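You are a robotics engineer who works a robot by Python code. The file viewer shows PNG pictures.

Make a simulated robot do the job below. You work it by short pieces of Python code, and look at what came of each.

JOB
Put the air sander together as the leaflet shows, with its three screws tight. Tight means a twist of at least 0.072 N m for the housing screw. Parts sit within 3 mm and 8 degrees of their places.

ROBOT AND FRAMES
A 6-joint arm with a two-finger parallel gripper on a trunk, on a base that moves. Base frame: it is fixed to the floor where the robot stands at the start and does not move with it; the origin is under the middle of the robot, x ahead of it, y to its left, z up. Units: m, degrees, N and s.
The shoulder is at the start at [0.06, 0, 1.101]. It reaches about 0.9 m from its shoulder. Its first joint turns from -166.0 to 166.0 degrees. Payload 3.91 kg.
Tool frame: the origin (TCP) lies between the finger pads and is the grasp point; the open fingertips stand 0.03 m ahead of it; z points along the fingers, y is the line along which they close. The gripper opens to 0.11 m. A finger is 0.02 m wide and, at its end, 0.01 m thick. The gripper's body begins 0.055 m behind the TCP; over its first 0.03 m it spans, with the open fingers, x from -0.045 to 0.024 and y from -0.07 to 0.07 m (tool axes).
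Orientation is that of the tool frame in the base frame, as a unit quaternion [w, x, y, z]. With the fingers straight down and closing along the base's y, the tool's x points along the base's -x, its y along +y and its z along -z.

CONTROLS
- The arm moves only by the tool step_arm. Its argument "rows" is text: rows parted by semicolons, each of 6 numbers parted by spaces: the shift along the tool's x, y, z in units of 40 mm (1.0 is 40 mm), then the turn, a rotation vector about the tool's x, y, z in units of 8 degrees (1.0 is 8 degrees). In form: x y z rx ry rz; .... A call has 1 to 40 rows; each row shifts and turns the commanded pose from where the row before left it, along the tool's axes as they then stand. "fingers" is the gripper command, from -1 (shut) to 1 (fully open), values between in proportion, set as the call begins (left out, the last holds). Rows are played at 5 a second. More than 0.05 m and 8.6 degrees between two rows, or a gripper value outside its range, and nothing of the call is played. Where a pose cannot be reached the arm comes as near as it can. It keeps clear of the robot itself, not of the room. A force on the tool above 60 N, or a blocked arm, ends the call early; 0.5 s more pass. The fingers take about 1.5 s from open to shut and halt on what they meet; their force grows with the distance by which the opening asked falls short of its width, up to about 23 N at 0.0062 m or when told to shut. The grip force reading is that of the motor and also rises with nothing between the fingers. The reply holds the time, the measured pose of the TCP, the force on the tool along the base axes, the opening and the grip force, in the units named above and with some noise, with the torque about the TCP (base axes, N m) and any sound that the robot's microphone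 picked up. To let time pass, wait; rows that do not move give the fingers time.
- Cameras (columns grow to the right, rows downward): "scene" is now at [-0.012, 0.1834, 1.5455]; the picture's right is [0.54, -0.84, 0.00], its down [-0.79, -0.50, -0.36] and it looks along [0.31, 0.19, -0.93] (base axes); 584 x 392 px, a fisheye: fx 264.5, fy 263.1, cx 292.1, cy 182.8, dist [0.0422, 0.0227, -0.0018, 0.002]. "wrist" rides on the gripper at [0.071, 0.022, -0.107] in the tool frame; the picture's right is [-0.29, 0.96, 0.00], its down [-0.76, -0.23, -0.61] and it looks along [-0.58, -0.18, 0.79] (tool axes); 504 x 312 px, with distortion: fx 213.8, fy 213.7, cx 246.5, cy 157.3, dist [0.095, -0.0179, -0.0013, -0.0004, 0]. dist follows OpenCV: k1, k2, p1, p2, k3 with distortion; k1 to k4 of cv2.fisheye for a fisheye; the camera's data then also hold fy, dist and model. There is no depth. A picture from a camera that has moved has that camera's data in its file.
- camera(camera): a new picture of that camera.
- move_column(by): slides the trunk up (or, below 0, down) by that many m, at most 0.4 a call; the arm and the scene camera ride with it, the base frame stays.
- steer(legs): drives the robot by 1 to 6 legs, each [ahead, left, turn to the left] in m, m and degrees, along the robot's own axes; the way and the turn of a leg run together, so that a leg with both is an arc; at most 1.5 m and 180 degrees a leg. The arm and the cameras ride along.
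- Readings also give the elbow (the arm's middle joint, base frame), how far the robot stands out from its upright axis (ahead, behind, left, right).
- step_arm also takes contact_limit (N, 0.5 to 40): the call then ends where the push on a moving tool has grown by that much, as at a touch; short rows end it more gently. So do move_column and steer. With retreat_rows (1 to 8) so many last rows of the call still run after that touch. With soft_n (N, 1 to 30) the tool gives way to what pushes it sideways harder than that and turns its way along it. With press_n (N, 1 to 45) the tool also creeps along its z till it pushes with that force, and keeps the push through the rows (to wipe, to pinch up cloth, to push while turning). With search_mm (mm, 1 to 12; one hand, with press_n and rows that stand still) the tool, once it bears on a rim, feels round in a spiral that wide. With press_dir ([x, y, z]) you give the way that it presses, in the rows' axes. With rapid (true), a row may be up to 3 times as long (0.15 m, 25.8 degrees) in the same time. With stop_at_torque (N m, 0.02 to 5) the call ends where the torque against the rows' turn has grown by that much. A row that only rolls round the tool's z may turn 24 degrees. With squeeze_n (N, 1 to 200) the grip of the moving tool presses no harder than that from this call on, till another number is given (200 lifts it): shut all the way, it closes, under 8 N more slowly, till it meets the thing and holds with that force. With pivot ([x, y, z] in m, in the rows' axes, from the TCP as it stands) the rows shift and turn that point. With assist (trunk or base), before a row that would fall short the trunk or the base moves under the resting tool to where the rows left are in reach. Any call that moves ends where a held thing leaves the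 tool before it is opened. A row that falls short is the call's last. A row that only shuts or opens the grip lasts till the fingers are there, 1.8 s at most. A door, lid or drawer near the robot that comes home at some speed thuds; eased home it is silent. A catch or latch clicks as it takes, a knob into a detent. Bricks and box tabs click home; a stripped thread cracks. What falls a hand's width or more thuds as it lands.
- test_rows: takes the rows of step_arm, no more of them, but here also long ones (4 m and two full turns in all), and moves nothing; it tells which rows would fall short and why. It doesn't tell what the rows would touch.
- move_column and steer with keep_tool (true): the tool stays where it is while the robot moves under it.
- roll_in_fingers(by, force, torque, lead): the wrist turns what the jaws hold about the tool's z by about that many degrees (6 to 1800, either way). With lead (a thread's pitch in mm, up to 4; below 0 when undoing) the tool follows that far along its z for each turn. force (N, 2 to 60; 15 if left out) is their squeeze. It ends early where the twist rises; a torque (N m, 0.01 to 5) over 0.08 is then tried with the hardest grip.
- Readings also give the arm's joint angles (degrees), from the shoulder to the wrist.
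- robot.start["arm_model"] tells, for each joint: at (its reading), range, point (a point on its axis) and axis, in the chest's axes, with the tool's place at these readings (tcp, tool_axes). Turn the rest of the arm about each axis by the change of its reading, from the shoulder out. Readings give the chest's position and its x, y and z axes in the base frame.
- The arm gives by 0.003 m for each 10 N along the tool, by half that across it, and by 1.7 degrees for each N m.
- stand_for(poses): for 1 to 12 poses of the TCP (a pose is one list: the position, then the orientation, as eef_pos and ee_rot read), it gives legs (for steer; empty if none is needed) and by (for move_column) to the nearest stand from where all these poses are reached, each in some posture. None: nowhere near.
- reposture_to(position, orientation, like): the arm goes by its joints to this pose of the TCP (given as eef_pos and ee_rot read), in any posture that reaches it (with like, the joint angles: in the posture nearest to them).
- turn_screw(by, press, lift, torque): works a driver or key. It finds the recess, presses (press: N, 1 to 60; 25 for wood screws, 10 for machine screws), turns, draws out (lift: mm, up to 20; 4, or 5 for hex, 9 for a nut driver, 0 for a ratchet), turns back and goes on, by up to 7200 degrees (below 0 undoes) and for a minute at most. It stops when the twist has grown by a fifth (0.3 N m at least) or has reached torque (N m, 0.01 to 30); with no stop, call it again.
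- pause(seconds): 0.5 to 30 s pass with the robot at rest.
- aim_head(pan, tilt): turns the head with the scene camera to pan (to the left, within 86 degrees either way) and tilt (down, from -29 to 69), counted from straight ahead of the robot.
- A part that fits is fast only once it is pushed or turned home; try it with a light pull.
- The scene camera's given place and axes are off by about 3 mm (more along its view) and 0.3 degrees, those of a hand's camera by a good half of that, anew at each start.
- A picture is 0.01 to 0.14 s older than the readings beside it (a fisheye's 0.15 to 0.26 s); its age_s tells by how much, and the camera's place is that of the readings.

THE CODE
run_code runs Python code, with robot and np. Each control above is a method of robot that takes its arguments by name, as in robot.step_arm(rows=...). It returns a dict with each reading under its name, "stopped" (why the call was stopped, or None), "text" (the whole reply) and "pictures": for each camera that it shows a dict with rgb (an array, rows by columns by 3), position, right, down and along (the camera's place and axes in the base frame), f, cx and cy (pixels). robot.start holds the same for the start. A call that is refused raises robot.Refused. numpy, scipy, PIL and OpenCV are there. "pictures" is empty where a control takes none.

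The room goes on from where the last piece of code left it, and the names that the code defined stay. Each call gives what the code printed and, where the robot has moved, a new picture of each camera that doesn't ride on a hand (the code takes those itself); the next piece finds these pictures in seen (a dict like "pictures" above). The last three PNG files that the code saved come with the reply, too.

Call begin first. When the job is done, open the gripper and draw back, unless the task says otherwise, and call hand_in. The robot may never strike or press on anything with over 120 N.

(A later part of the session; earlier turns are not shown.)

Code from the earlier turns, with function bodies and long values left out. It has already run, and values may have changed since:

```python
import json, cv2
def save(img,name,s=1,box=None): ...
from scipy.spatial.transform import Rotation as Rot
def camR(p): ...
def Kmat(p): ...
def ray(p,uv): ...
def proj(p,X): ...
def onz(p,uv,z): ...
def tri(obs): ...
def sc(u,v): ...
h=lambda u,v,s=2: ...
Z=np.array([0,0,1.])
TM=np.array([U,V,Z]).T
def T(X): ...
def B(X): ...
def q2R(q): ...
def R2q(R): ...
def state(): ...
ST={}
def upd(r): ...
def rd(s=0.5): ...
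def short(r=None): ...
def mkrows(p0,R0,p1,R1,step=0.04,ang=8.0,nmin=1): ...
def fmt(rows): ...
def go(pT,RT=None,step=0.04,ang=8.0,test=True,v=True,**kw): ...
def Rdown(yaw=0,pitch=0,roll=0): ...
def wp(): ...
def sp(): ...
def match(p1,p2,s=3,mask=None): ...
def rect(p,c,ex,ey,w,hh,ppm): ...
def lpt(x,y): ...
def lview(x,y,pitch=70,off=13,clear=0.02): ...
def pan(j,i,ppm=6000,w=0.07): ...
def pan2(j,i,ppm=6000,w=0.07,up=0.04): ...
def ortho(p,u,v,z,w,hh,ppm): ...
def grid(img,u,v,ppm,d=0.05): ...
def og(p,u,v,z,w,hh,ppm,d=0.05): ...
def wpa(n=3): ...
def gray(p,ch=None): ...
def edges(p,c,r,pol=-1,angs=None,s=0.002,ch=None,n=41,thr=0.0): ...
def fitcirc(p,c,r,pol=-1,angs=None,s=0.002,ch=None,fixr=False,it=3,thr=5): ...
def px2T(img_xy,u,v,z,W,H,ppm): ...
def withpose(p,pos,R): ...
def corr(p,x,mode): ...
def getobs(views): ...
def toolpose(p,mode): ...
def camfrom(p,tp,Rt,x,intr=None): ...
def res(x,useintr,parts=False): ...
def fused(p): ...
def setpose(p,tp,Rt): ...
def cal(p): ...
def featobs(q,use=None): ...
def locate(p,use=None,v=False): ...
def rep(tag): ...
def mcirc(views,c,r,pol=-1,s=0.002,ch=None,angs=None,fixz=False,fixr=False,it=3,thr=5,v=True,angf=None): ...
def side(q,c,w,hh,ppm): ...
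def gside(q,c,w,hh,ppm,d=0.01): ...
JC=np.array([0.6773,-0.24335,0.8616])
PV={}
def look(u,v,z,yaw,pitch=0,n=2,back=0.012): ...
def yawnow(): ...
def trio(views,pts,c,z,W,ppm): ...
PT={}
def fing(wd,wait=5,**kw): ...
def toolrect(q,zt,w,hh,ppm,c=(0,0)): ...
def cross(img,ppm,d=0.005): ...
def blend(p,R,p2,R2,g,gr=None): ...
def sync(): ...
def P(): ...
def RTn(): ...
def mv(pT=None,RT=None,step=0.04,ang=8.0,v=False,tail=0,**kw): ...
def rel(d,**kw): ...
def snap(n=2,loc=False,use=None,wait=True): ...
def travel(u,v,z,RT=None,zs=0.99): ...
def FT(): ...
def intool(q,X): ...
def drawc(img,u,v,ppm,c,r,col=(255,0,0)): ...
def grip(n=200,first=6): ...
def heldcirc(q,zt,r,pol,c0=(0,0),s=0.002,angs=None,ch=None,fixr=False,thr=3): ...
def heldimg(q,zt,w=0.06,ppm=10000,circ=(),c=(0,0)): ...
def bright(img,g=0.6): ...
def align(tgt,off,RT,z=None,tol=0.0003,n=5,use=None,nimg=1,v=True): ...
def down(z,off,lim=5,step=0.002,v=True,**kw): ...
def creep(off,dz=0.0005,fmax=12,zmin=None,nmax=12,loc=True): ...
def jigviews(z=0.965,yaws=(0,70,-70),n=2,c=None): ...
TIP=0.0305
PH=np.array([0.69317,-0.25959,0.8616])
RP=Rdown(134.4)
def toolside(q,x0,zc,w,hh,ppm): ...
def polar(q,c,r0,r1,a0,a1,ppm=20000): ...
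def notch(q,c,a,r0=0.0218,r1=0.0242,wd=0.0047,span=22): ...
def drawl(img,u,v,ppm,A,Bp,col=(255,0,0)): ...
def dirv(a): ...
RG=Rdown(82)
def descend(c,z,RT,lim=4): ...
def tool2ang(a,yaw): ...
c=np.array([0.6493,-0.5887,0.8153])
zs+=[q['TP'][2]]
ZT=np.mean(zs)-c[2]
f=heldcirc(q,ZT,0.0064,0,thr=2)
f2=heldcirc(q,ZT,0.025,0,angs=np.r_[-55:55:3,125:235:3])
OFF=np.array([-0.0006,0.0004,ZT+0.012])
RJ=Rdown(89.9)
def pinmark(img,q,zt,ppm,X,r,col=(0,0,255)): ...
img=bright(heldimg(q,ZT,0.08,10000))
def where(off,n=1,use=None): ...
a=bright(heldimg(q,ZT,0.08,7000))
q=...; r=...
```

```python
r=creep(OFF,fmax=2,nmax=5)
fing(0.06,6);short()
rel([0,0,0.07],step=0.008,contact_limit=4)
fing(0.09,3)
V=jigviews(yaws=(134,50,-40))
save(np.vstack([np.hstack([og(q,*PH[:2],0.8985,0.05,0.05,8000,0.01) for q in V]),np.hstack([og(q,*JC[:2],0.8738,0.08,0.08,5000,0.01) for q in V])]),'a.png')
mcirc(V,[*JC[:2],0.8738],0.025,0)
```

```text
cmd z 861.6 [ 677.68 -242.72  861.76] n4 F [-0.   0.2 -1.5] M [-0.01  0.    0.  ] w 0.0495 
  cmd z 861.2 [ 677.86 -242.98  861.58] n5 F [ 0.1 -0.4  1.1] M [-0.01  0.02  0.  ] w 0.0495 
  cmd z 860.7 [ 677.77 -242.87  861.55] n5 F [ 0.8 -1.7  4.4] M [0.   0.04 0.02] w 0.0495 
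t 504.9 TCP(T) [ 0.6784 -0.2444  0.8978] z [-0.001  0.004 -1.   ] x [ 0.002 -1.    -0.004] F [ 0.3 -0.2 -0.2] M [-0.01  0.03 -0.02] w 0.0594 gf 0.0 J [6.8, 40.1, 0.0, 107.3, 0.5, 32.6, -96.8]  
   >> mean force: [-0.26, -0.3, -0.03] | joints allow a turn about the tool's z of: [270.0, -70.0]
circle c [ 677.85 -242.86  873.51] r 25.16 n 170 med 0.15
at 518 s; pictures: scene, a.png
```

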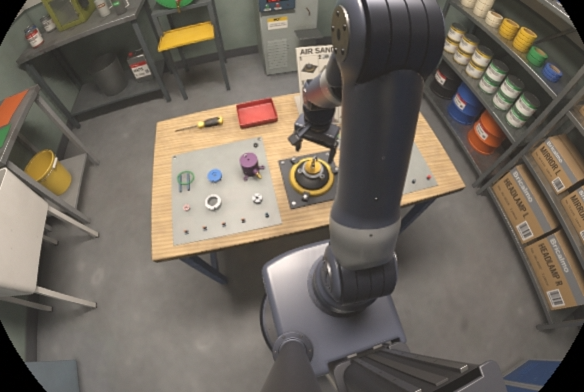

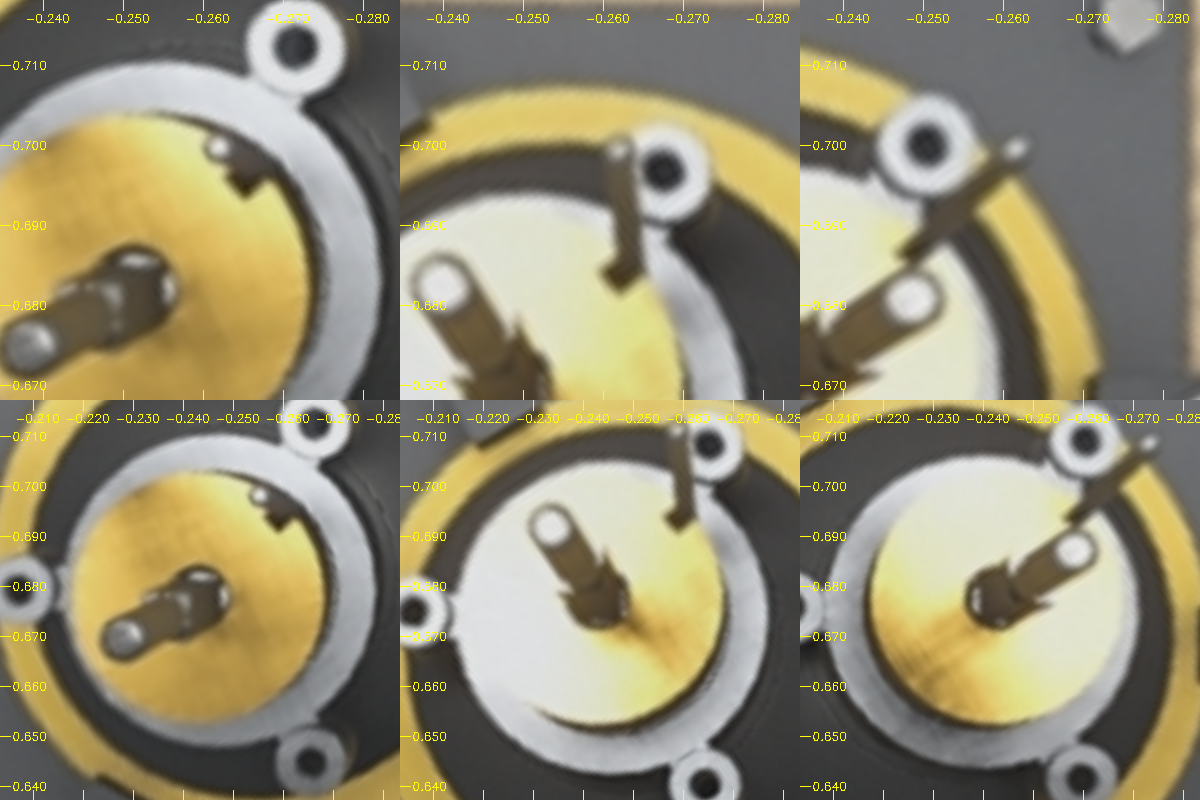

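```python
X,e=trio(V,[(219,147),(619,152),(1017,148)],PH,0.8985,400,8000);print(X,e)
piv=np.r_[PH[:2],0.859];ax=X-piv;ax/=np.linalg.norm(ax);print(np.degrees(np.arccos(ax[2])))
rv=np.cross(Z,ax);rv*=np.arccos(ax[2])/np.linalg.norm(rv)
RL=Rot.from_rotvec(rv).as_matrix()@RP
fing(0.016,3)
tcp=piv+ax*(0.8835-0.859+TIP)
mv(tcp+ax*0.05,RL)
q=snap(1,True)
mv(tcp+ax*0.02,RL,step=0.004,contact_limit=3);q=snap(1,True);print(intool(q,X))
mv(tcp,RL,step=0.002,contact_limit=3);q=snap(2,True);print(intool(q,X),intool(q,piv),q['O'])
save(bright(heldimg(q,intool(q,X)[2],0.06)),'a.png')
```

```text
[ 0.6996 -0.2619  0.8979] [0.12 0.27 0.2 ]
10.028193995393089
[0.0001 0.0009 0.0365]
[ 0.0001 -0.0006  0.0148] [-0.     -0.0005  0.0544] ['c1']
at 531 s; pictures: scene, a.png
```

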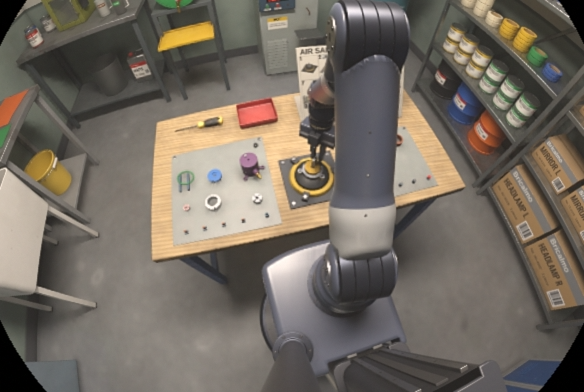

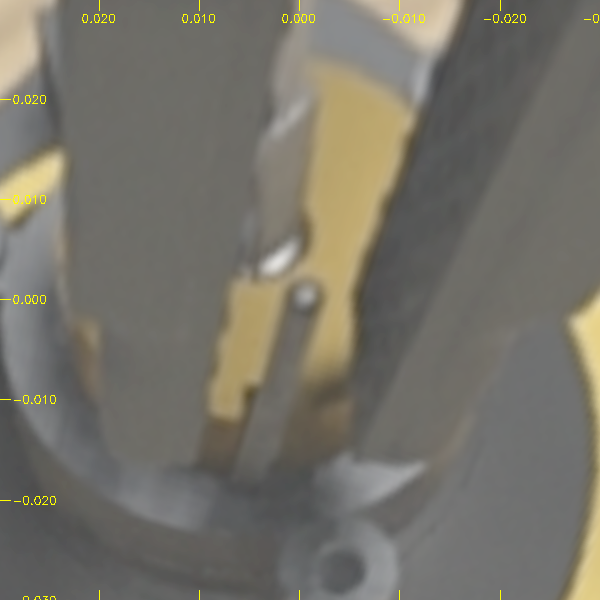

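```python
rel(RTn()@np.array([0,-0.0007,0]),tail=2);fing(0.009,3);grip()
OFF=np.array([0,0.0003,0.055])
for k in range(1,5):
    Rk=Rot.from_rotvec(rv*(1-k/4)).as_matrix()@RP
    mv(piv-Rk@OFF,Rk,ang=1.5,step=0.002,tail=2);print(FT().round(1),T(ST['r']['moment']).round(2))
q=where(OFF,2);a=bright(heldimg(q,q['TP'][2]-0.8736,0.05))
r=creep(OFF,dz=0.0007,fmax=9,nmax=9)
q=where(OFF,2)
save(np.hstack([a,bright(heldimg(q,q['TP'][2]-0.8736,0.05))]),'a.png')
```

```text
t 536.3 TCP(T) [ 0.7032 -0.2633  0.9127] z [-0.163  0.065 -0.984] x [ 0.686 -0.71  -0.161] F [-1.   0.7  2.3] M [ 0.07  0.06 -0.02] w 0.0028 gf 23.0 J [10.2, 43.8, 0.0, 95.1, 2.8, 51.0, -145.8]  
   >> mean force: [-0.85, 0.72, 1.73] | joints allow a turn about the tool's z of: [310.0, -20.0]
[-0.4  1.7 -0.2] [ 0.12 -0.03 -0.01]
[-0.1  0.6  0.2] [0.02 0.01 0.03]
[-0.   0.2 -0.1] [ 0.02  0.02 -0.02]
[-0.1 -0.   0.1] [-0.01  0.01  0.02]
 where [ 693.1  -259.56  858.49] F [-0.1  0.  -0.2] M [0.02 0.03 0.02] ['b1', 'c1', 'c2', 'l2', 'l3'] 0.08
  cmd z 858.0 [ 692.72 -259.09  858.09] n5 F [-0.1 -0.   0.1] M [ 0.01 -0.02  0.02] w 0.0028 
  cmd z 857.4 [ 692.85 -259.22  857.94] n5 F [-0.   0.3  1. ] M [ 0.03 -0.03  0.03] w 0.0028 
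  cmd z 856.7 [ 692.96 -259.14  857.94] n5 F [-0.6 -0.   4.3] M [-0.02  0.02  0.03] w 0.0028 
  cmd z 856.0 [ 692.96 -259.09  857.95] n6 F [ 0.  -1.1  6.8] M [-0.07 -0.02 -0.01] w 0.0028 
  cmd z 855.3 [ 692.94 -259.03  857.96] n6 F [ 0.3 -0.8  6.8] M [-0.05 -0.   -0.03] w 0.0028 
  cmd z 854.6 [ 692.81 -259.18  857.86] n6 F [0.7 0.8 9.2] M [ 0.   -0.05  0.  ] w 0.0028 
 where [ 692.77 -259.24  857.86] F [0.6 0.6 8.9] M [ 0.07 -0.01  0.02] ['b1', 'b3', 'c1', 'c2', 'l2', 'l3'] 0.06
at 546 s; pictures: scene, a.png
```

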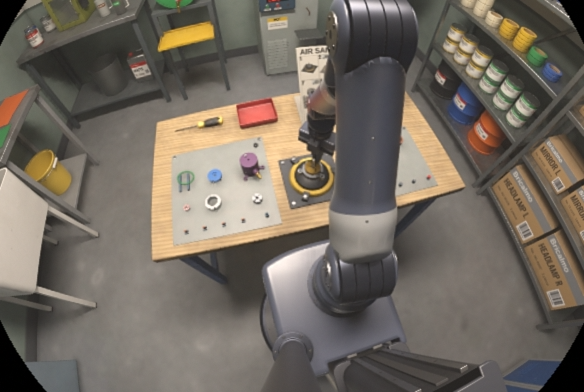

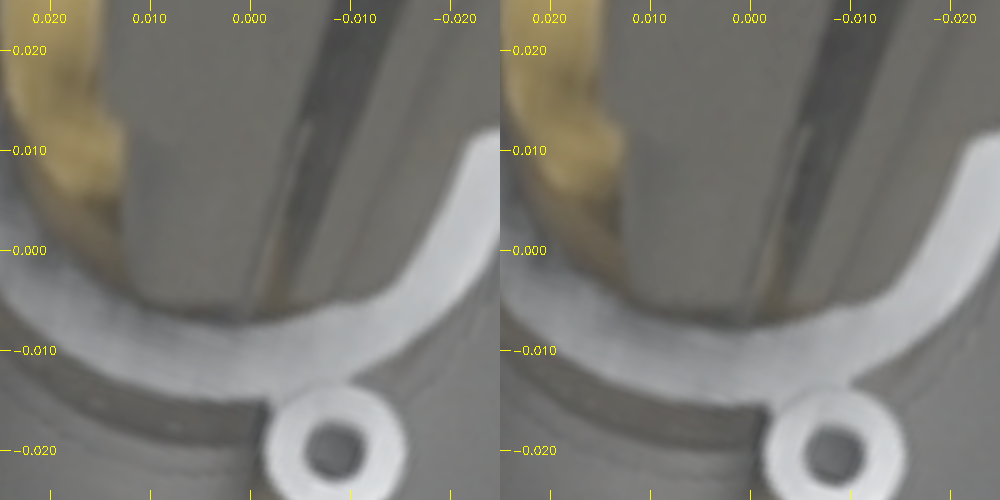

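```python
rel([0,0,0.0028],step=0.001,tail=2);print(FT())
fing(0.014,6);short()
rel([0,0,0.055],step=0.008,contact_limit=4)
fing(0.08,3)
V=jigviews(yaws=(134,50,-40))
save(np.vstack([np.hstack([og(q,*PH[:2],0.8985,0.05,0.05,8000,0.01) for q in V]),np.hstack([og(q,*JC[:2],0.8925,0.03,0.03,13334,0.01) for q in V])]),'a.png')
mcirc(V,[*JC[:2],0.8738],0.025,0)
```

```text
[ 0.1921 -0.7222  1.48  ]
t 549.0 TCP(T) [ 0.6923 -0.2599  0.9131] z [-0.006 -0.003 -1.   ] x [ 0.697 -0.717 -0.002] F [-0.1  0.7 -0.8] M [0.01 0.01 0.03] w 0.0139 gf 0.1 J [8.6, 39.3, 0.0, 103.9, -0.2, 37.0, -141.9]  
   >> mean force: [0.23, -0.05, 0.23] | joints allow a turn about the tool's z of: [310.0, -30.0]
circle c [ 677.55 -243.04  873.56] r 25.16 n 170 med 0.18
at 561 s; pictures: scene, a.png
```

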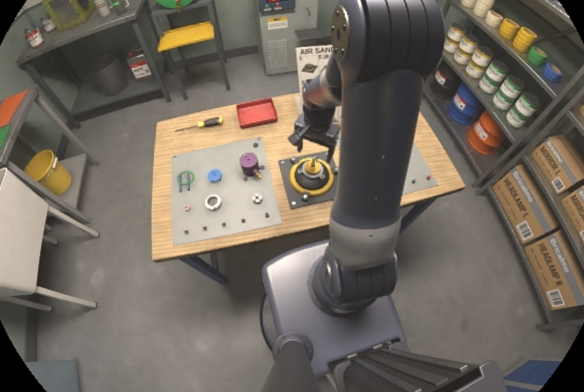

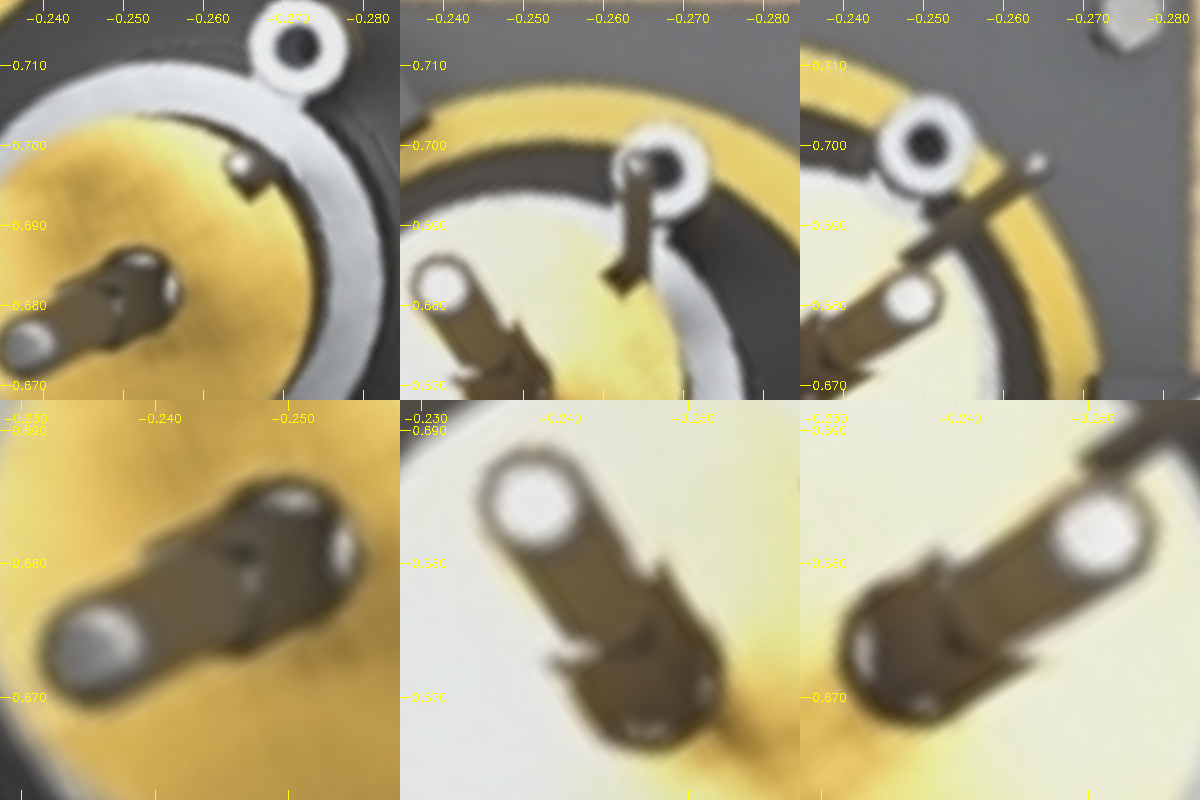

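```python
RQ=Rdown(-45.6);er=dirv(-45.6);et=dirv(44.4)
def pushpin(ztip=0.8925,rstart=0.0335,rend=0.0195,lim=1.6,yo=0.005):
    fing(0,6,squeeze_n=8)
    pos=lambda r_,z:np.r_[(JC+er*(r_+0.002+0.0098)+et*yo)[:2],z+TIP]
    mv(pos(rstart,0.925),RQ);snap(1,True)
    mv(pos(rstart,ztip),RQ,step=0.003,contact_limit=3);q=snap(1,True)
    ims=[bright(heldimg(q,q['TP'][2]-0.898,0.05,8000,c=(0.012,-0.005)))]
    for r_ in (0.026,0.023,0.0215,0.0205,rend):
        r=mv(pos(r_,ztip),RQ,step=0.001,tail=3);F_=FT()
        q=snap(1,True,wait=False);print('face r %.1f'%(((q['TP']-JC)@er-0.0098)*1e3),'F radial %.2f'%(F_@er),q['O'])
        if r_==0.023: ims.append(bright(heldimg(q,q['TP'][2]-0.898,0.05,8000,c=(0.012,-0.005))))
        if F_@er>lim*0.6: break
    ims.append(bright(heldimg(q,q['TP'][2]-0.898,0.05,8000,c=(0.012,-0.005))))
    rel(er*0.004,step=0.0007);rel(er*0.008+Z*0.0,step=0.004);rel([0,0,0.04],step=0.01)
    return np.hstack(ims)
save(pushpin(),'b.png')
fing(0.08,3,squeeze_n=200)
V=jigviews(yaws=(-40,50))
save(np.hstack([og(q,*PH[:2],0.8985,0.05,0.05,8000,0.01) for q in V]),'a.png')
```

```text
face r 27.0 F radial -0.13 ['b3', 'c1', 'c2']
face r 24.9 F radial -0.24 ['b3', 'c1', 'c2', 'l3']
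face r 23.5 F radial 0.10 ['b3', 'c1', 'c2', 'l3']
face r 22.7 F radial -0.03 ['b3', 'c2', 'l3']
face r 22.4 F radial 0.17 ['b3', 'c1', 'l3']
at 588 s; pictures: scene, b.png, a.png
```

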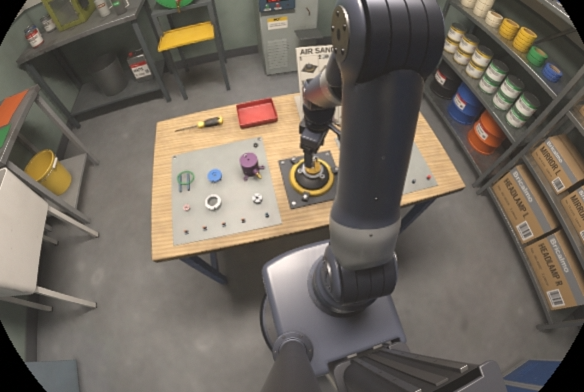

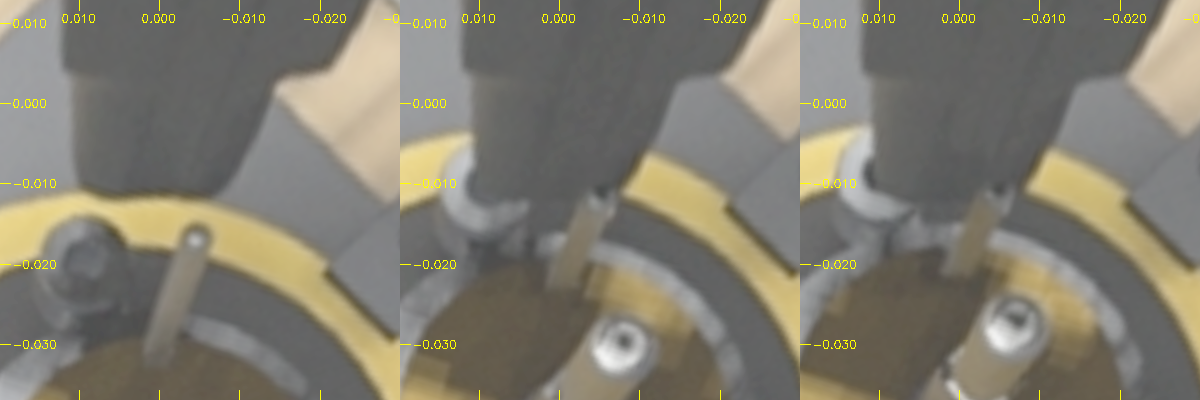

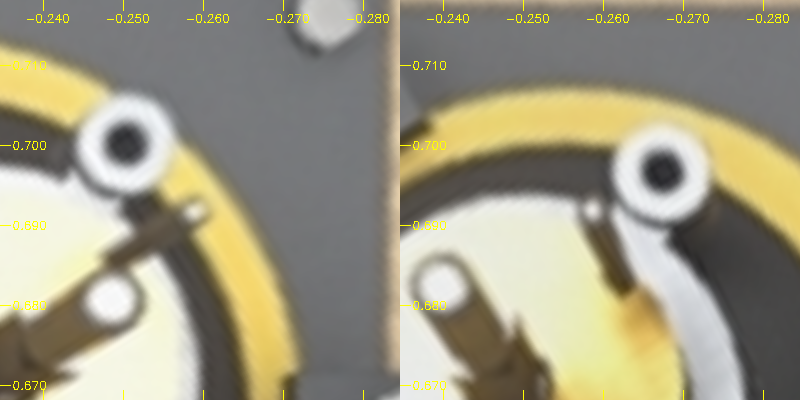

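```python
def slots(q,c,a0,r0=0.0095,r1=0.014,wd=0.0036):
    o=[notch(q,c,a0+90*k,r0,r1,wd,span=25) for k in range(4)]
    return np.array([x[0]-90*k for k,x in enumerate(o)]).round(2),np.array([x[1]*1e3 for x in o]).round(2)
for q in PV['rotor']: print(slots(q,fitcirc(q,PT['rotor'],0.015,-1)['c'],40.5))
c=np.array([0.64,-0.0542,0.8217]);RG=Rdown(-4.5)
fing(0.045,2)
travel(c[0],c[1],0.875,RG,zs=0.97)
q=descend(c,0.8418,RG);zs=[q['TP'][2],P()[2]]
f=heldcirc(q,np.mean(zs)-c[2],0.015,-1,thr=2);print(f['t'],f['r'],f['e'])
grip();q=snap(1);zs+=[q['TP'][2]];ZT=np.mean(zs)-c[2];print(ZT)
f=heldcirc(q,ZT,0.015,-1,thr=2);print(f['t'],f['r'],f['e'])
rel([0,0,0.02],step=0.005);rel([0,0,0.08])
q=snap(3);f=heldcirc(q,ZT,0.015,0,thr=2);print(f['t'],f['r'],f['e'],slots(f['q'],f['c'],45))
save(bright(heldimg(q,ZT,0.05,14000,circ=[f]),0.8),'a.png')
```

```text
(array([40.01, 39.03, 39.15, 40.25]), array([3.42, 3.62, 3.47, 3.22]))
(array([38.91, 39.76, 40.25, 40.25]), array([3.37, 3.12, 3.12, 3.22]))
(array([40.25, 40.13, 40.5 , 39.4 ]), array([3.12, 3.07, 3.12, 3.37]))
at [ 0.6407 -0.0543  0.8409] [ 0.6403 -0.0542  0.8414] F [ 0.1  0.3 -0.1]
[0.0014 0.0008 0.0195] 0.014177012122600564 0.1561934659473083
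t 601.1 TCP(T) [ 0.6414 -0.056   0.8409] z [ 0.004 -0.002 -1.   ] x [-0.997  0.077 -0.004] F [1.  1.1 0.8] M [-0.01  0.01  0.01] w 0.0291 gf 21.5 J [-24.0, 48.7, 0.0, 107.6, -0.2, 23.5, 29.5]  
   >> mean force: [0.05, 0.29, 1.36] | joints allow a turn about the tool's z of: [140.0, -200.0]
0.019223552235842933
[0.0012 0.0002 0.0192] 0.014899654039462692 0.12149665516656034
[0.0011 0.0003 0.0192] 0.01495098805710535 0.23547198516652487 (array([44.75, 60.44, 43.9 , 41.57]), array([3.42, 3.22, 3.77, 2.92]))
at 604 s; pictures: scene, a.png
```

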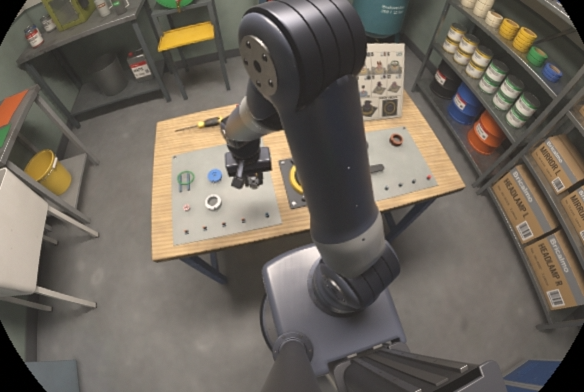

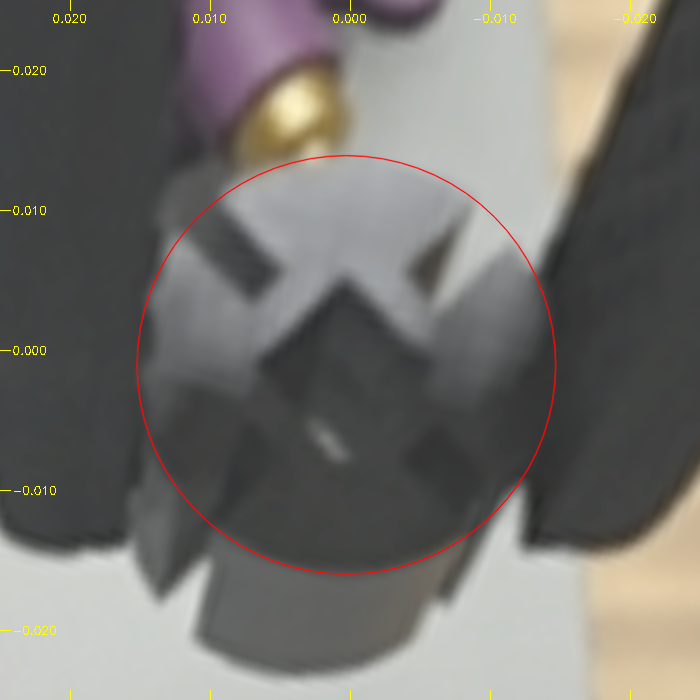

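```python
OFF=np.array([0.001,0.0003,ZT+0.0187]);RJ=Rdown(-45.6)
travel(JC[0],JC[1],0.958,RJ,zs=0.975)
q=align(JC,OFF,RJ,z=0.914,n=6,tol=0.0003)
r=down(0.896,OFF,lim=3,step=0.001)
q=where(OFF,3)
img=bright(heldimg(q,ZT,0.05,14000),0.8)
save(img,'a.png')
```

```text
align [ 675.39 -240.78  920.35] err [ 1.91 -2.57 -6.35] rot [ 0.11 -0.11 -0.1 ] ['b1', 'c1', 'l1', 'l3'] 0.04
 align [ 676.94 -244.12  913.95] err [0.36 0.77 0.05] rot [ 0.14 -0.06 -0.15] ['b1', 'b3', 'c1', 'l1', 'l3'] 0.05
 align [ 677.49 -243.77  913.37] err [-0.19  0.42  0.63] rot [ 0.13 -0.03 -0.16] ['b1', 'b3', 'c1', 'l1', 'l3'] 0.04
 align [ 677.48 -243.77  913.36] err [-0.18  0.42  0.64] rot [ 0.13 -0.03 -0.15] ['b1', 'b3', 'c1', 'l1', 'l3'] 0.04
 align [ 677.16 -243.24  914.87] err [ 0.14 -0.11 -0.87] rot [ 0.09 -0.09 -0.14] ['b1', 'b3', 'c1', 'l1', 'l3'] 0.05
 down: pt [ 677.4 -243.2  896. ] read [ 679.7 -242.9  896.3] F [-0.4  0.3 -0.8] 
 where [ 677.95 -243.19  895.76] F [-0.2  0.1 -0.7] M [ 0.01 -0.02 -0.03] ['b1', 'b3', 'c1', 'l1', 'l3'] 0.06
at 616 s; pictures: scene, a.png
```

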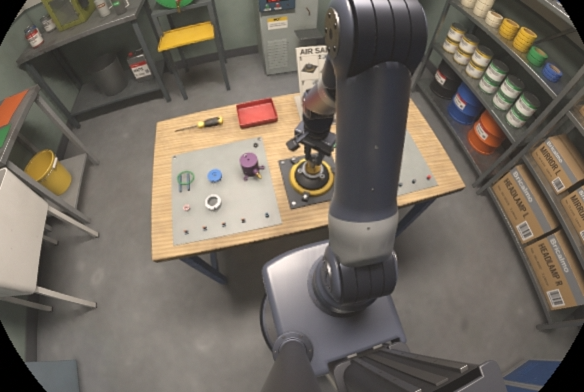

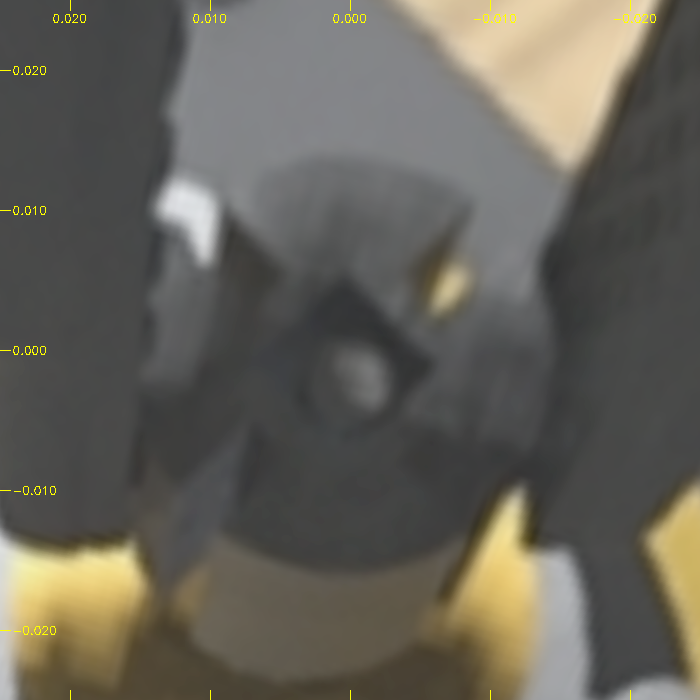

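```python
q=align(JC,OFF,RJ,z=0.8945,n=4,tol=0.0003)
r=down(0.871,OFF,lim=3.5,step=0.001)
q=where(OFF,2)
save(bright(heldimg(q,ZT,0.06,12000),0.8),'a.png')
```

```text
align [ 677.92 -243.21  895.74] err [-0.62 -0.14 -1.24] rot [ 0.13 -0.07 -0.13] ['b1', 'b3', 'c1', 'l1', 'l3'] 0.06
 align [ 677.27 -243.64  894.09] err [0.03 0.29 0.41] rot [ 0.16 -0.04 -0.16] ['b1', 'b2', 'b3', 'c1', 'l1', 'l3'] 0.05
t 619.5 TCP(T) [ 0.677  -0.2437  0.9266] z [-0.    -0.003 -1.   ] x [-0.7    0.714 -0.002] F [ 1.7 -2.2 -2.3] M [-0.08 -0.06 -0.02] w 0.0291 gf 21.7 J [6.4, 35.6, 0.0, 107.1, -0.4, 37.2, 40.1] STOP stopped in row 7: the force on the tool changed by as much as was asked; the commanded pose now lies on the row's line, as far along as the tool got
   >> joints allow a turn about the tool's z of: [130.0, -210.0] | stopped in row 7: the force on the tool changed by as much as was asked; the commanded pose now lies on the row's line, as far along as the tool got
 down: pt [ 677.3 -243.6  888.7] read [ 676.5 -242.8  888.7] F [ 1.7 -2.2 -2.3] STOP
 where [ 677.01 -243.21  888.56] F [ 1.6 -2.3 -1.7] M [-0.08 -0.05  0.01] ['b3', 'c1', 'l1', 'l3'] 0.06
at 620 s; pictures: scene, a.png
```

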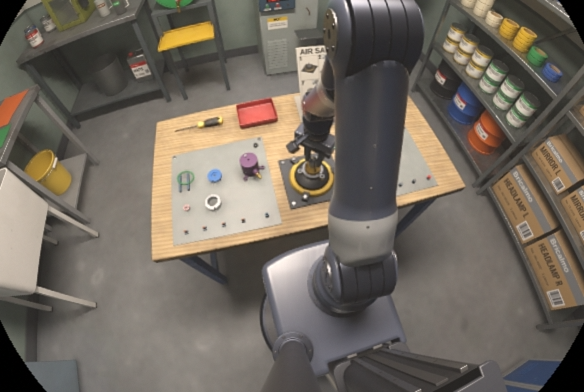

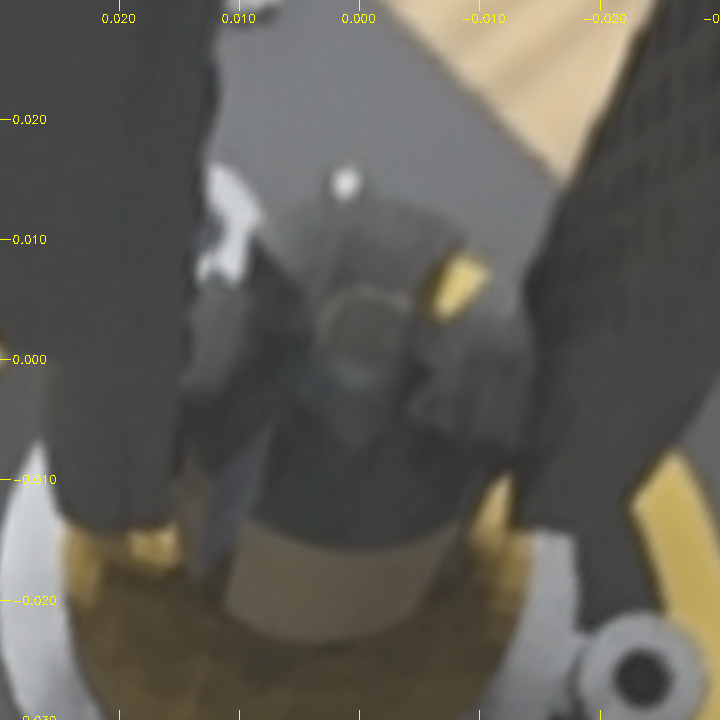

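```python
def comply(zend,off,step=0.002,fz=5,lim=6,k=0.00012,nmax=25):
    """lower stepwise, yielding to side forces"""
    for i in range(nmax):
        F_=FT();X=P()+RTn()@np.array(off)
        if X[2]<=zend+1e-4 or F_[2]>fz: break
        lat=np.r_[F_[:2],0];lat=lat*(np.linalg.norm(lat)>1.0)*k
        lat*=min(1,0.0006/max(np.linalg.norm(lat),1e-9))
        r=mv(P()+lat+[0,0,-min(step,X[2]-zend)],step=0.001,tail=3)
        print('  z %.1f read %.1f'%((P()+RTn()@np.array(off))[2]*1e3,(T(ST['p'])+RTn()@np.array(off))[2]*1e3),'F',FT().round(1),'M',T(r['moment']).round(2),'w',r['grip_width'],[l for l in r['text'].split('\n') if 'sound' in l or 'click' in l or 'heard' in l] or '')
    return ST['r']
comply(0.871,OFF,fz=3)
q=where(OFF,2)
save(bright(heldimg(q,ZT,0.06,12000),0.8),'a.png')
```

```text
z 886.7 read 888.0 F [ 2.4  0.8 -0.1] M [ 0.02 -0.06  0.02] w 0.0291 
  z 884.9 read 886.5 F [-0.3  1.  -0.7] M [ 0.01 -0.   -0.02] w 0.0291 
  z 882.9 read 883.4 F [ 0.1 -1.7 -0.3] M [-0.06  0.03  0.01] w 0.0291 
  z 881.1 read 882.3 F [-0.5 -0.2 -0.6] M [ 0.01  0.03 -0.02] w 0.0291 
  z 879.1 read 879.4 F [-1.5  0.4 -0.7] M [0.01 0.03 0.  ] w 0.0291 
  z 877.1 read 877.0 F [ 0.4 -1.6 -0.4] M [-0.07 -0.04  0.02] w 0.0291 
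  z 875.1 read 874.8 F [-0.5 -0.4  0.4] M [-0.03  0.01  0.03] w 0.0291 
  z 873.1 read 874.8 F [0.9 0.9 6.5] M [-0.02  0.05  0.  ] w 0.0291 
 where [ 677.3  -243.15  874.92] F [0.6 1.3 6.8] M [-0.01  0.07 -0.02] ['b1', 'c1', 'l1', 'l3'] 0.02
at 631 s; pictures: scene, a.png
```

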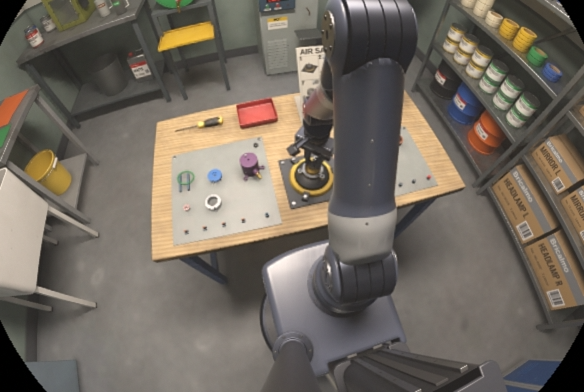

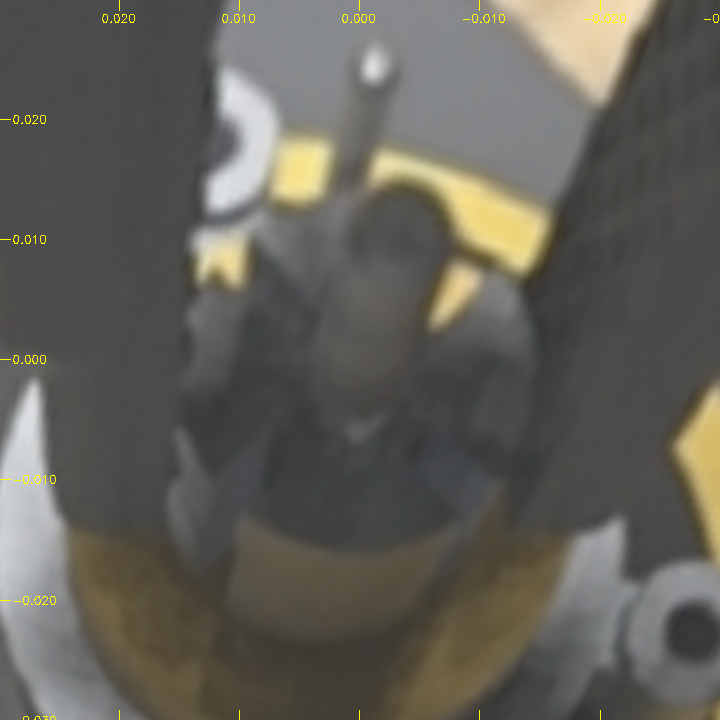

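```python
rel([0,0,0.0018],step=0.001,tail=2);print(FT())
fing(0.04,6);short()
rel([0,0,0.05],step=0.008,contact_limit=4)
fing(0.08,3)
V=jigviews(yaws=(-45,40,130),z=0.96)
cR,rR=mcirc(V,[*JC[:2],0.8932],0.015,0,s=0.001)
for q in V: print(slots(q,cR,-1))
save(np.hstack([og(q,*JC[:2],cR[2],0.06,0.06,8000,0.01) for q in V]),'a.png')
```

```text
[ 0.8097 -1.3796  1.41  ]
t 633.0 TCP(T) [ 0.6774 -0.2445  0.9128] z [ 0.  0. -1.] x [-0.7    0.714  0.   ] F [-0.2 -0.3  0.1] M [ 0.02 -0.01 -0.04] w 0.0398 gf 0.0 J [6.7, 37.7, 0.0, 107.2, 0.2, 35.1, 39.3]  
   >> mean force: [0.34, 0.14, 0.2] | joints allow a turn about the tool's z of: [130.0, -210.0]
circle c [ 677.35 -243.19  892.89] r 14.99 n 179 med 0.11
(array([-2.96, -1.25, -0.88, -4.68]), array([2.92, 3.62, 3.47, 2.92]))
(array([-3.7 , -1.98, -1.49, -0.39]), array([2.92, 3.52, 3.42, 3.37]))
(array([-0.88, -3.94, -1.49, -1.12]), array([3.47, 2.92, 3.62, 3.47]))
at 645 s; pictures: scene, a.png
```

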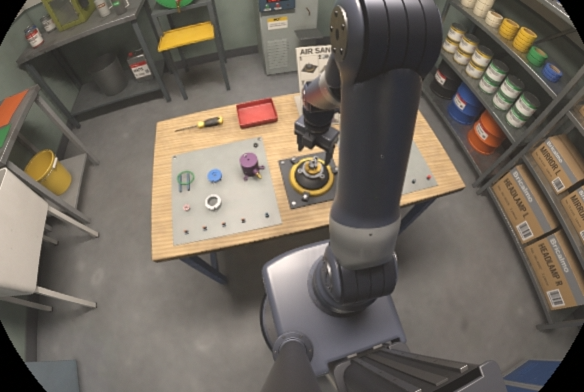

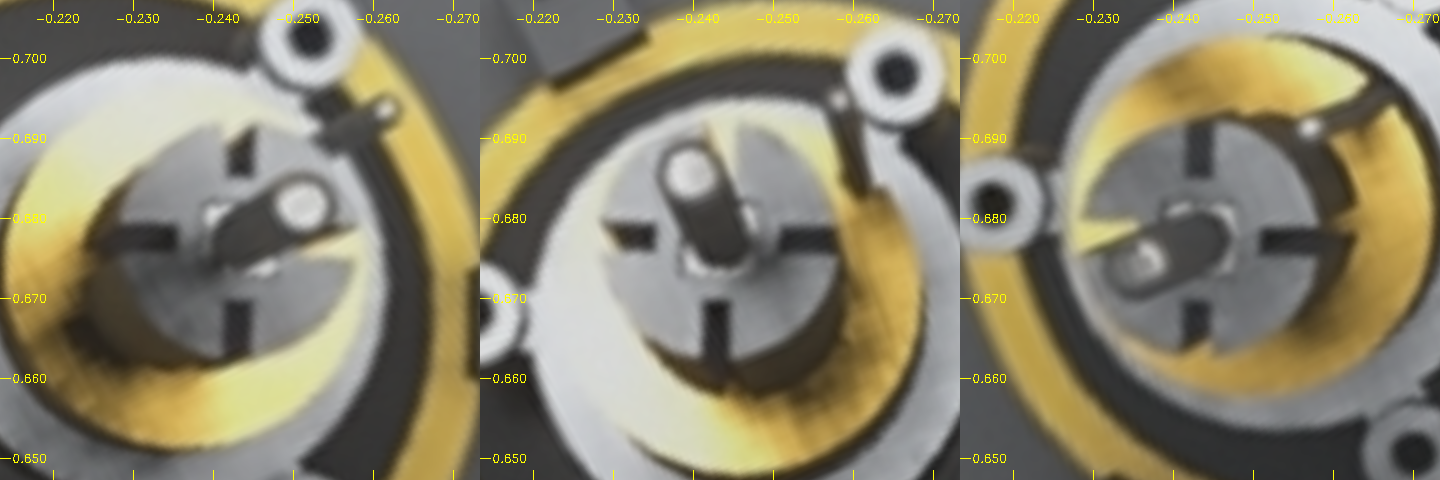

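```python
SA=-1.2
RV=Rdown(90);fing(0.014,2)
c=np.array([0.5799,0.0027,0.823])
travel(c[0],c[1]+0.006,0.872,RV,zs=0.96)
q1=snap(3)
q=descend(c+[0,0.006,0],0.8575,RV)
save(np.hstack([bright(heldimg(qq,qq['TP'][2]-0.823,0.04,16000,c=(0.005,0)),0.8) for qq in (q1,q)]),'a.png')
```

```text
at [0.5798 0.0096 0.8587] [0.5799 0.009  0.858 ] F [-0.2  0.   0.2]
at 653 s; pictures: scene, a.png
```

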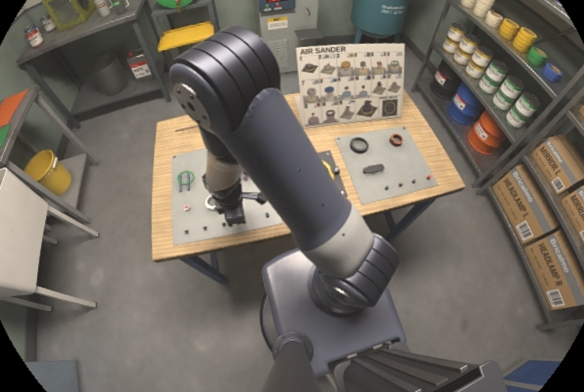

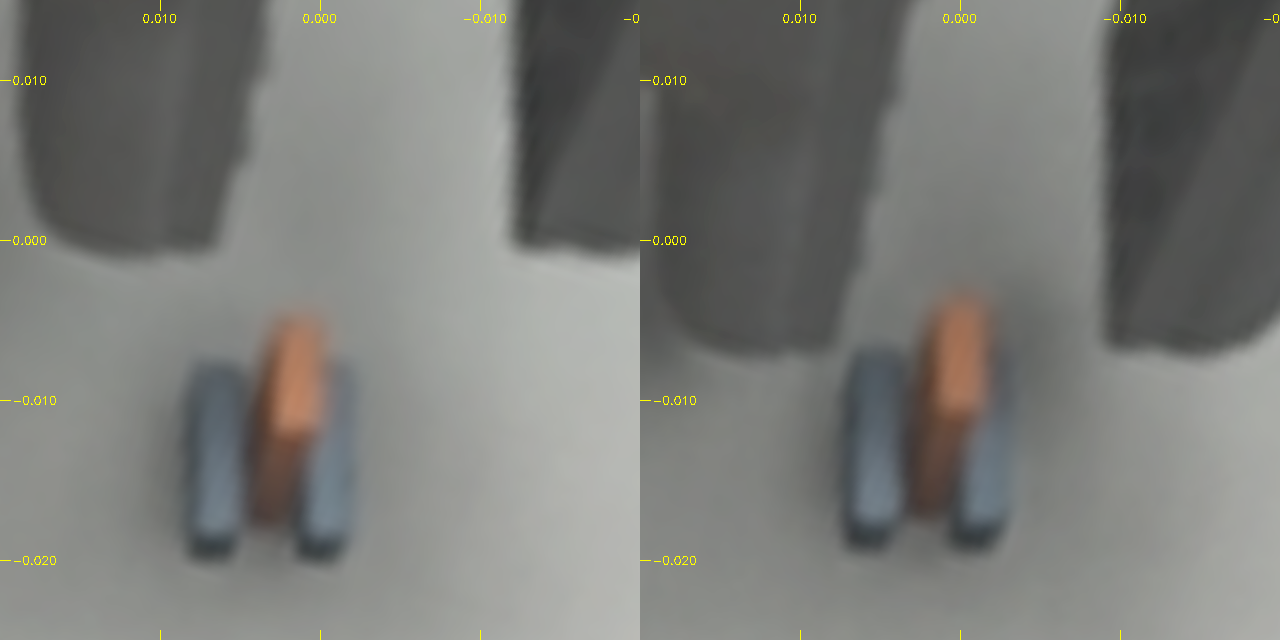

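```python
def vanetop(q,zt,x0=0.005):
    qq=setpose(q['raw'],B([0,0,0]),TM@Rdown(0));ppm=20000
    im=ortho(qq,-x0,0,-zt,0.014,0.024,ppm).astype(float)
    s=im[...,0]-0.5*im[...,2]-0.5*im[...,1]*0.6
    s=cv2.GaussianBlur(im[...,0]-im[...,2],(0,0),2)
    m=s>0.68*s.max();n,lab=cv2.connectedComponents(m.astype(np.uint8));k=lab[np.unravel_index(s.argmax(),s.shape)]
    ys,xs=np.nonzero(lab==k);H,W=s.shape
    return np.array([x0+((ys.min()+ys.max())/2+.5-H/2)/ppm,-(xs.mean()+.5-W/2)/ppm]),(ys.max()-ys.min())/ppm,(xs.max()-xs.min())/ppm
print(vanetop(q,q['TP'][2]-0.823))
def vanegrab(q,xt=0.0055):
    t,_,_=vanetop(q,(q['TP'][2]+P()[2])/2-0.823,xt)
    d=RTn()@np.array([t[0]-xt,t[1]-0.0003,0]);mv(np.r_[(P()+d)[:2],0.8485],step=0.002,contact_limit=3)
    fing(0.008,3)
    q=snap(2);zs=[q['TP'][2],P()[2]];t,L,w=vanetop(q,np.mean(zs)-0.823,xt);print('before',t,L,w,zs)
    if abs(t[1]-0.0003)>0.0006 or abs(t[0]-xt)>0.001:
        rel(RTn()@np.array([t[0]-xt,t[1]-0.0003,0])*0.8,tail=2);q=snap(2);zs+=[q['TP'][2]];t,L,w=vanetop(q,np.mean(zs)-0.823,xt);print('before',t,L,w,zs)
    ZT=np.mean(zs)-0.823
    a=bright(heldimg(q,ZT,0.03,16000,c=(xt+0.003,0)),0.8)
    fing(0,8,squeeze_n=12);short()
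    rel([0,0,0.012],step=0.002,contact_limit=5);rel([0,0,0.05],step=0.02)
    q=snap(3)
    return q,ZT,t,a
q,ZT,t,a=vanegrab(q)
save(np.hstack([a,bright(heldimg(q,ZT,0.03,16000,c=(0.0085,0)),0.8),bright(heldimg(q,ZT+0.0194,0.03,16000,c=(0.0055,0)),0.8)]),'a.png')
```

```text
(array([0.0077, 0.0001]), np.float64(0.00655), np.float64(0.00255))
before [ 0.0056 -0.0004] 0.00645 0.0027 [np.float64(0.848704551092789), np.float64(0.8486690928824762)]
before [0.0056 0.0008] 0.00735 0.0027 [np.float64(0.848704551092789), np.float64(0.8486690928824762), np.float64(0.849060795133463)]
t 658.8 TCP(T) [0.5798 0.0057 0.8476] z [ 0.003 -0.001 -1.   ] x [ 0.002 -1.     0.001] F [0.4 0.7 1.5] M [-0.03 -0.01 -0.05] w 0.0024 gf 11.5 J [-37.7, 46.4, 0.0, 111.5, -0.3, 21.9, -51.5]  
   >> mean force: [-0.34, 0.18, 1.26] | joints allow a turn about the tool's z of: [220.0, -120.0]
at 662 s; pictures: scene, a.png
```

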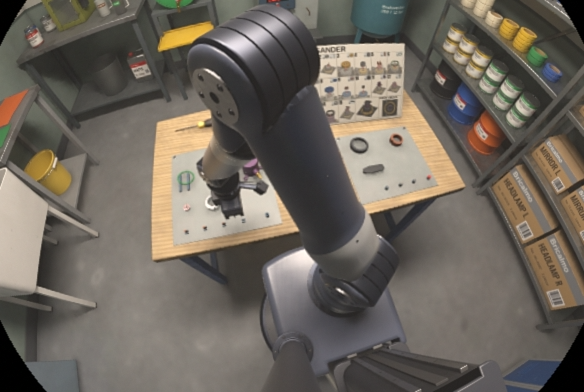

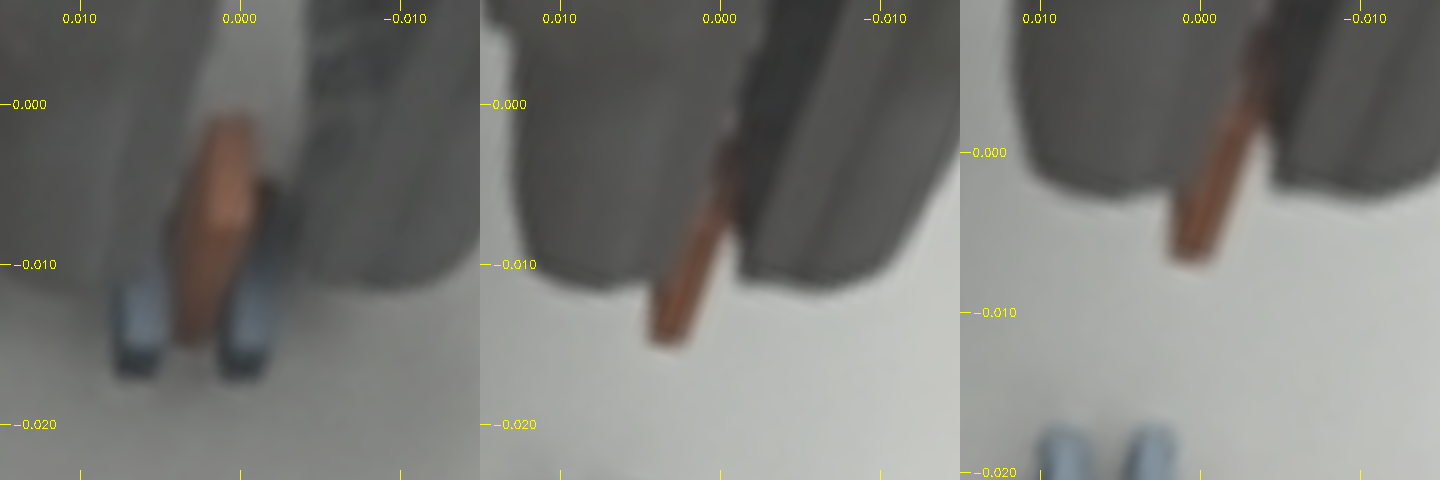

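```python
cR=np.array([0.67735,-0.2432,0.8929])
OFF=np.array([0.0074,0.0005,0.0445])
a_=SA+90;RJ=Rdown(a_);tg=cR+0.0084*dirv(a_)
tcp=tg-RJ@OFF
travel(tcp[0],tcp[1],0.965,RJ,zs=0.965)
q=align(tg,OFF,RJ,z=0.912,n=2,tol=0.001)
q=align(tg,OFF,RJ,z=0.8955,n=7,tol=0.0003,nimg=1)
a=bright(heldimg(snap(3,True),q['TP'][2]-0.8929,0.04,14000,c=(0.008,0)),0.8)
r=down(0.888,OFF,lim=2,step=0.0007)
q=where(OFF,3)
save(np.hstack([a,bright(heldimg(q,q['TP'][2]-0.8929,0.04,14000,c=(0.008,0)),0.8)]),'a.png')
```

```text
align [ 675.52 -234.72  920.75] err [ 2.01 -0.08 -8.75] rot [-0.15  0.06  0.04] ['b1', 'b4', 'c1', 'c3', 'l2', 'l3'] 0.04
 align [ 678.08 -233.95  912.24] err [-0.55 -0.85 -0.24] rot [-0.17  0.05  0.07] ['b1', 'b4', 'c1', 'c3', 'l2', 'l3'] 0.04
 align [ 678.09 -233.98  912.25] err [ -0.56  -0.83 -16.75] rot [-0.16  0.06  0.07] ['b1', 'b4', 'c1', 'c3', 'l2', 'l3'] 0.04
 align [ 678.49 -235.56  896.12] err [-0.96  0.76 -0.62] rot [-0.21  0.04  0.05] ['b1', 'b4', 'c1', 'c3', 'l2', 'l3'] 0.05
 align [ 677.63 -234.36  895.4 ] err [-0.1  -0.44  0.1 ] rot [-0.16  0.06  0.04] ['b1', 'b4', 'c3', 'l2', 'l3'] 0.03
 align [ 677.39 -235.44  895.7 ] err [ 0.14  0.64 -0.2 ] rot [-0.21  0.08  0.04] ['b1', 'b4', 'c1', 'c3', 'l2', 'l3'] 0.06
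 align [ 677.34 -235.4   895.64] err [ 0.19  0.6  -0.14] rot [-0.22  0.07  0.05] ['b1', 'b4', 'c1', 'c3', 'l2', 'l3'] 0.05
 align [ 677.92 -235.08  895.14] err [-0.4   0.28  0.36] rot [-0.21  0.05  0.07] ['b1', 'b4', 'c1', 'c3', 'l2', 'l3'] 0.05
 align [ 677.48 -234.47  895.73] err [ 0.05 -0.33 -0.23] rot [-0.22  0.05  0.04] ['b1', 'b4', 'c1', 'c3', 'l2', 'l3'] 0.03
 down: pt [ 677.4 -234.6  887.9] read [ 676.5 -235.3  887.2] F [0.4 0.1 0.2] 
 where [ 677.37 -234.63  887.72] F [ 0.1  0.2 -0.2] M [ 0.03 -0.02 -0.03] ['b1', 'b4', 'c1', 'c3', 'l2', 'l3'] 0.03
at 677 s; pictures: scene, a.png
```

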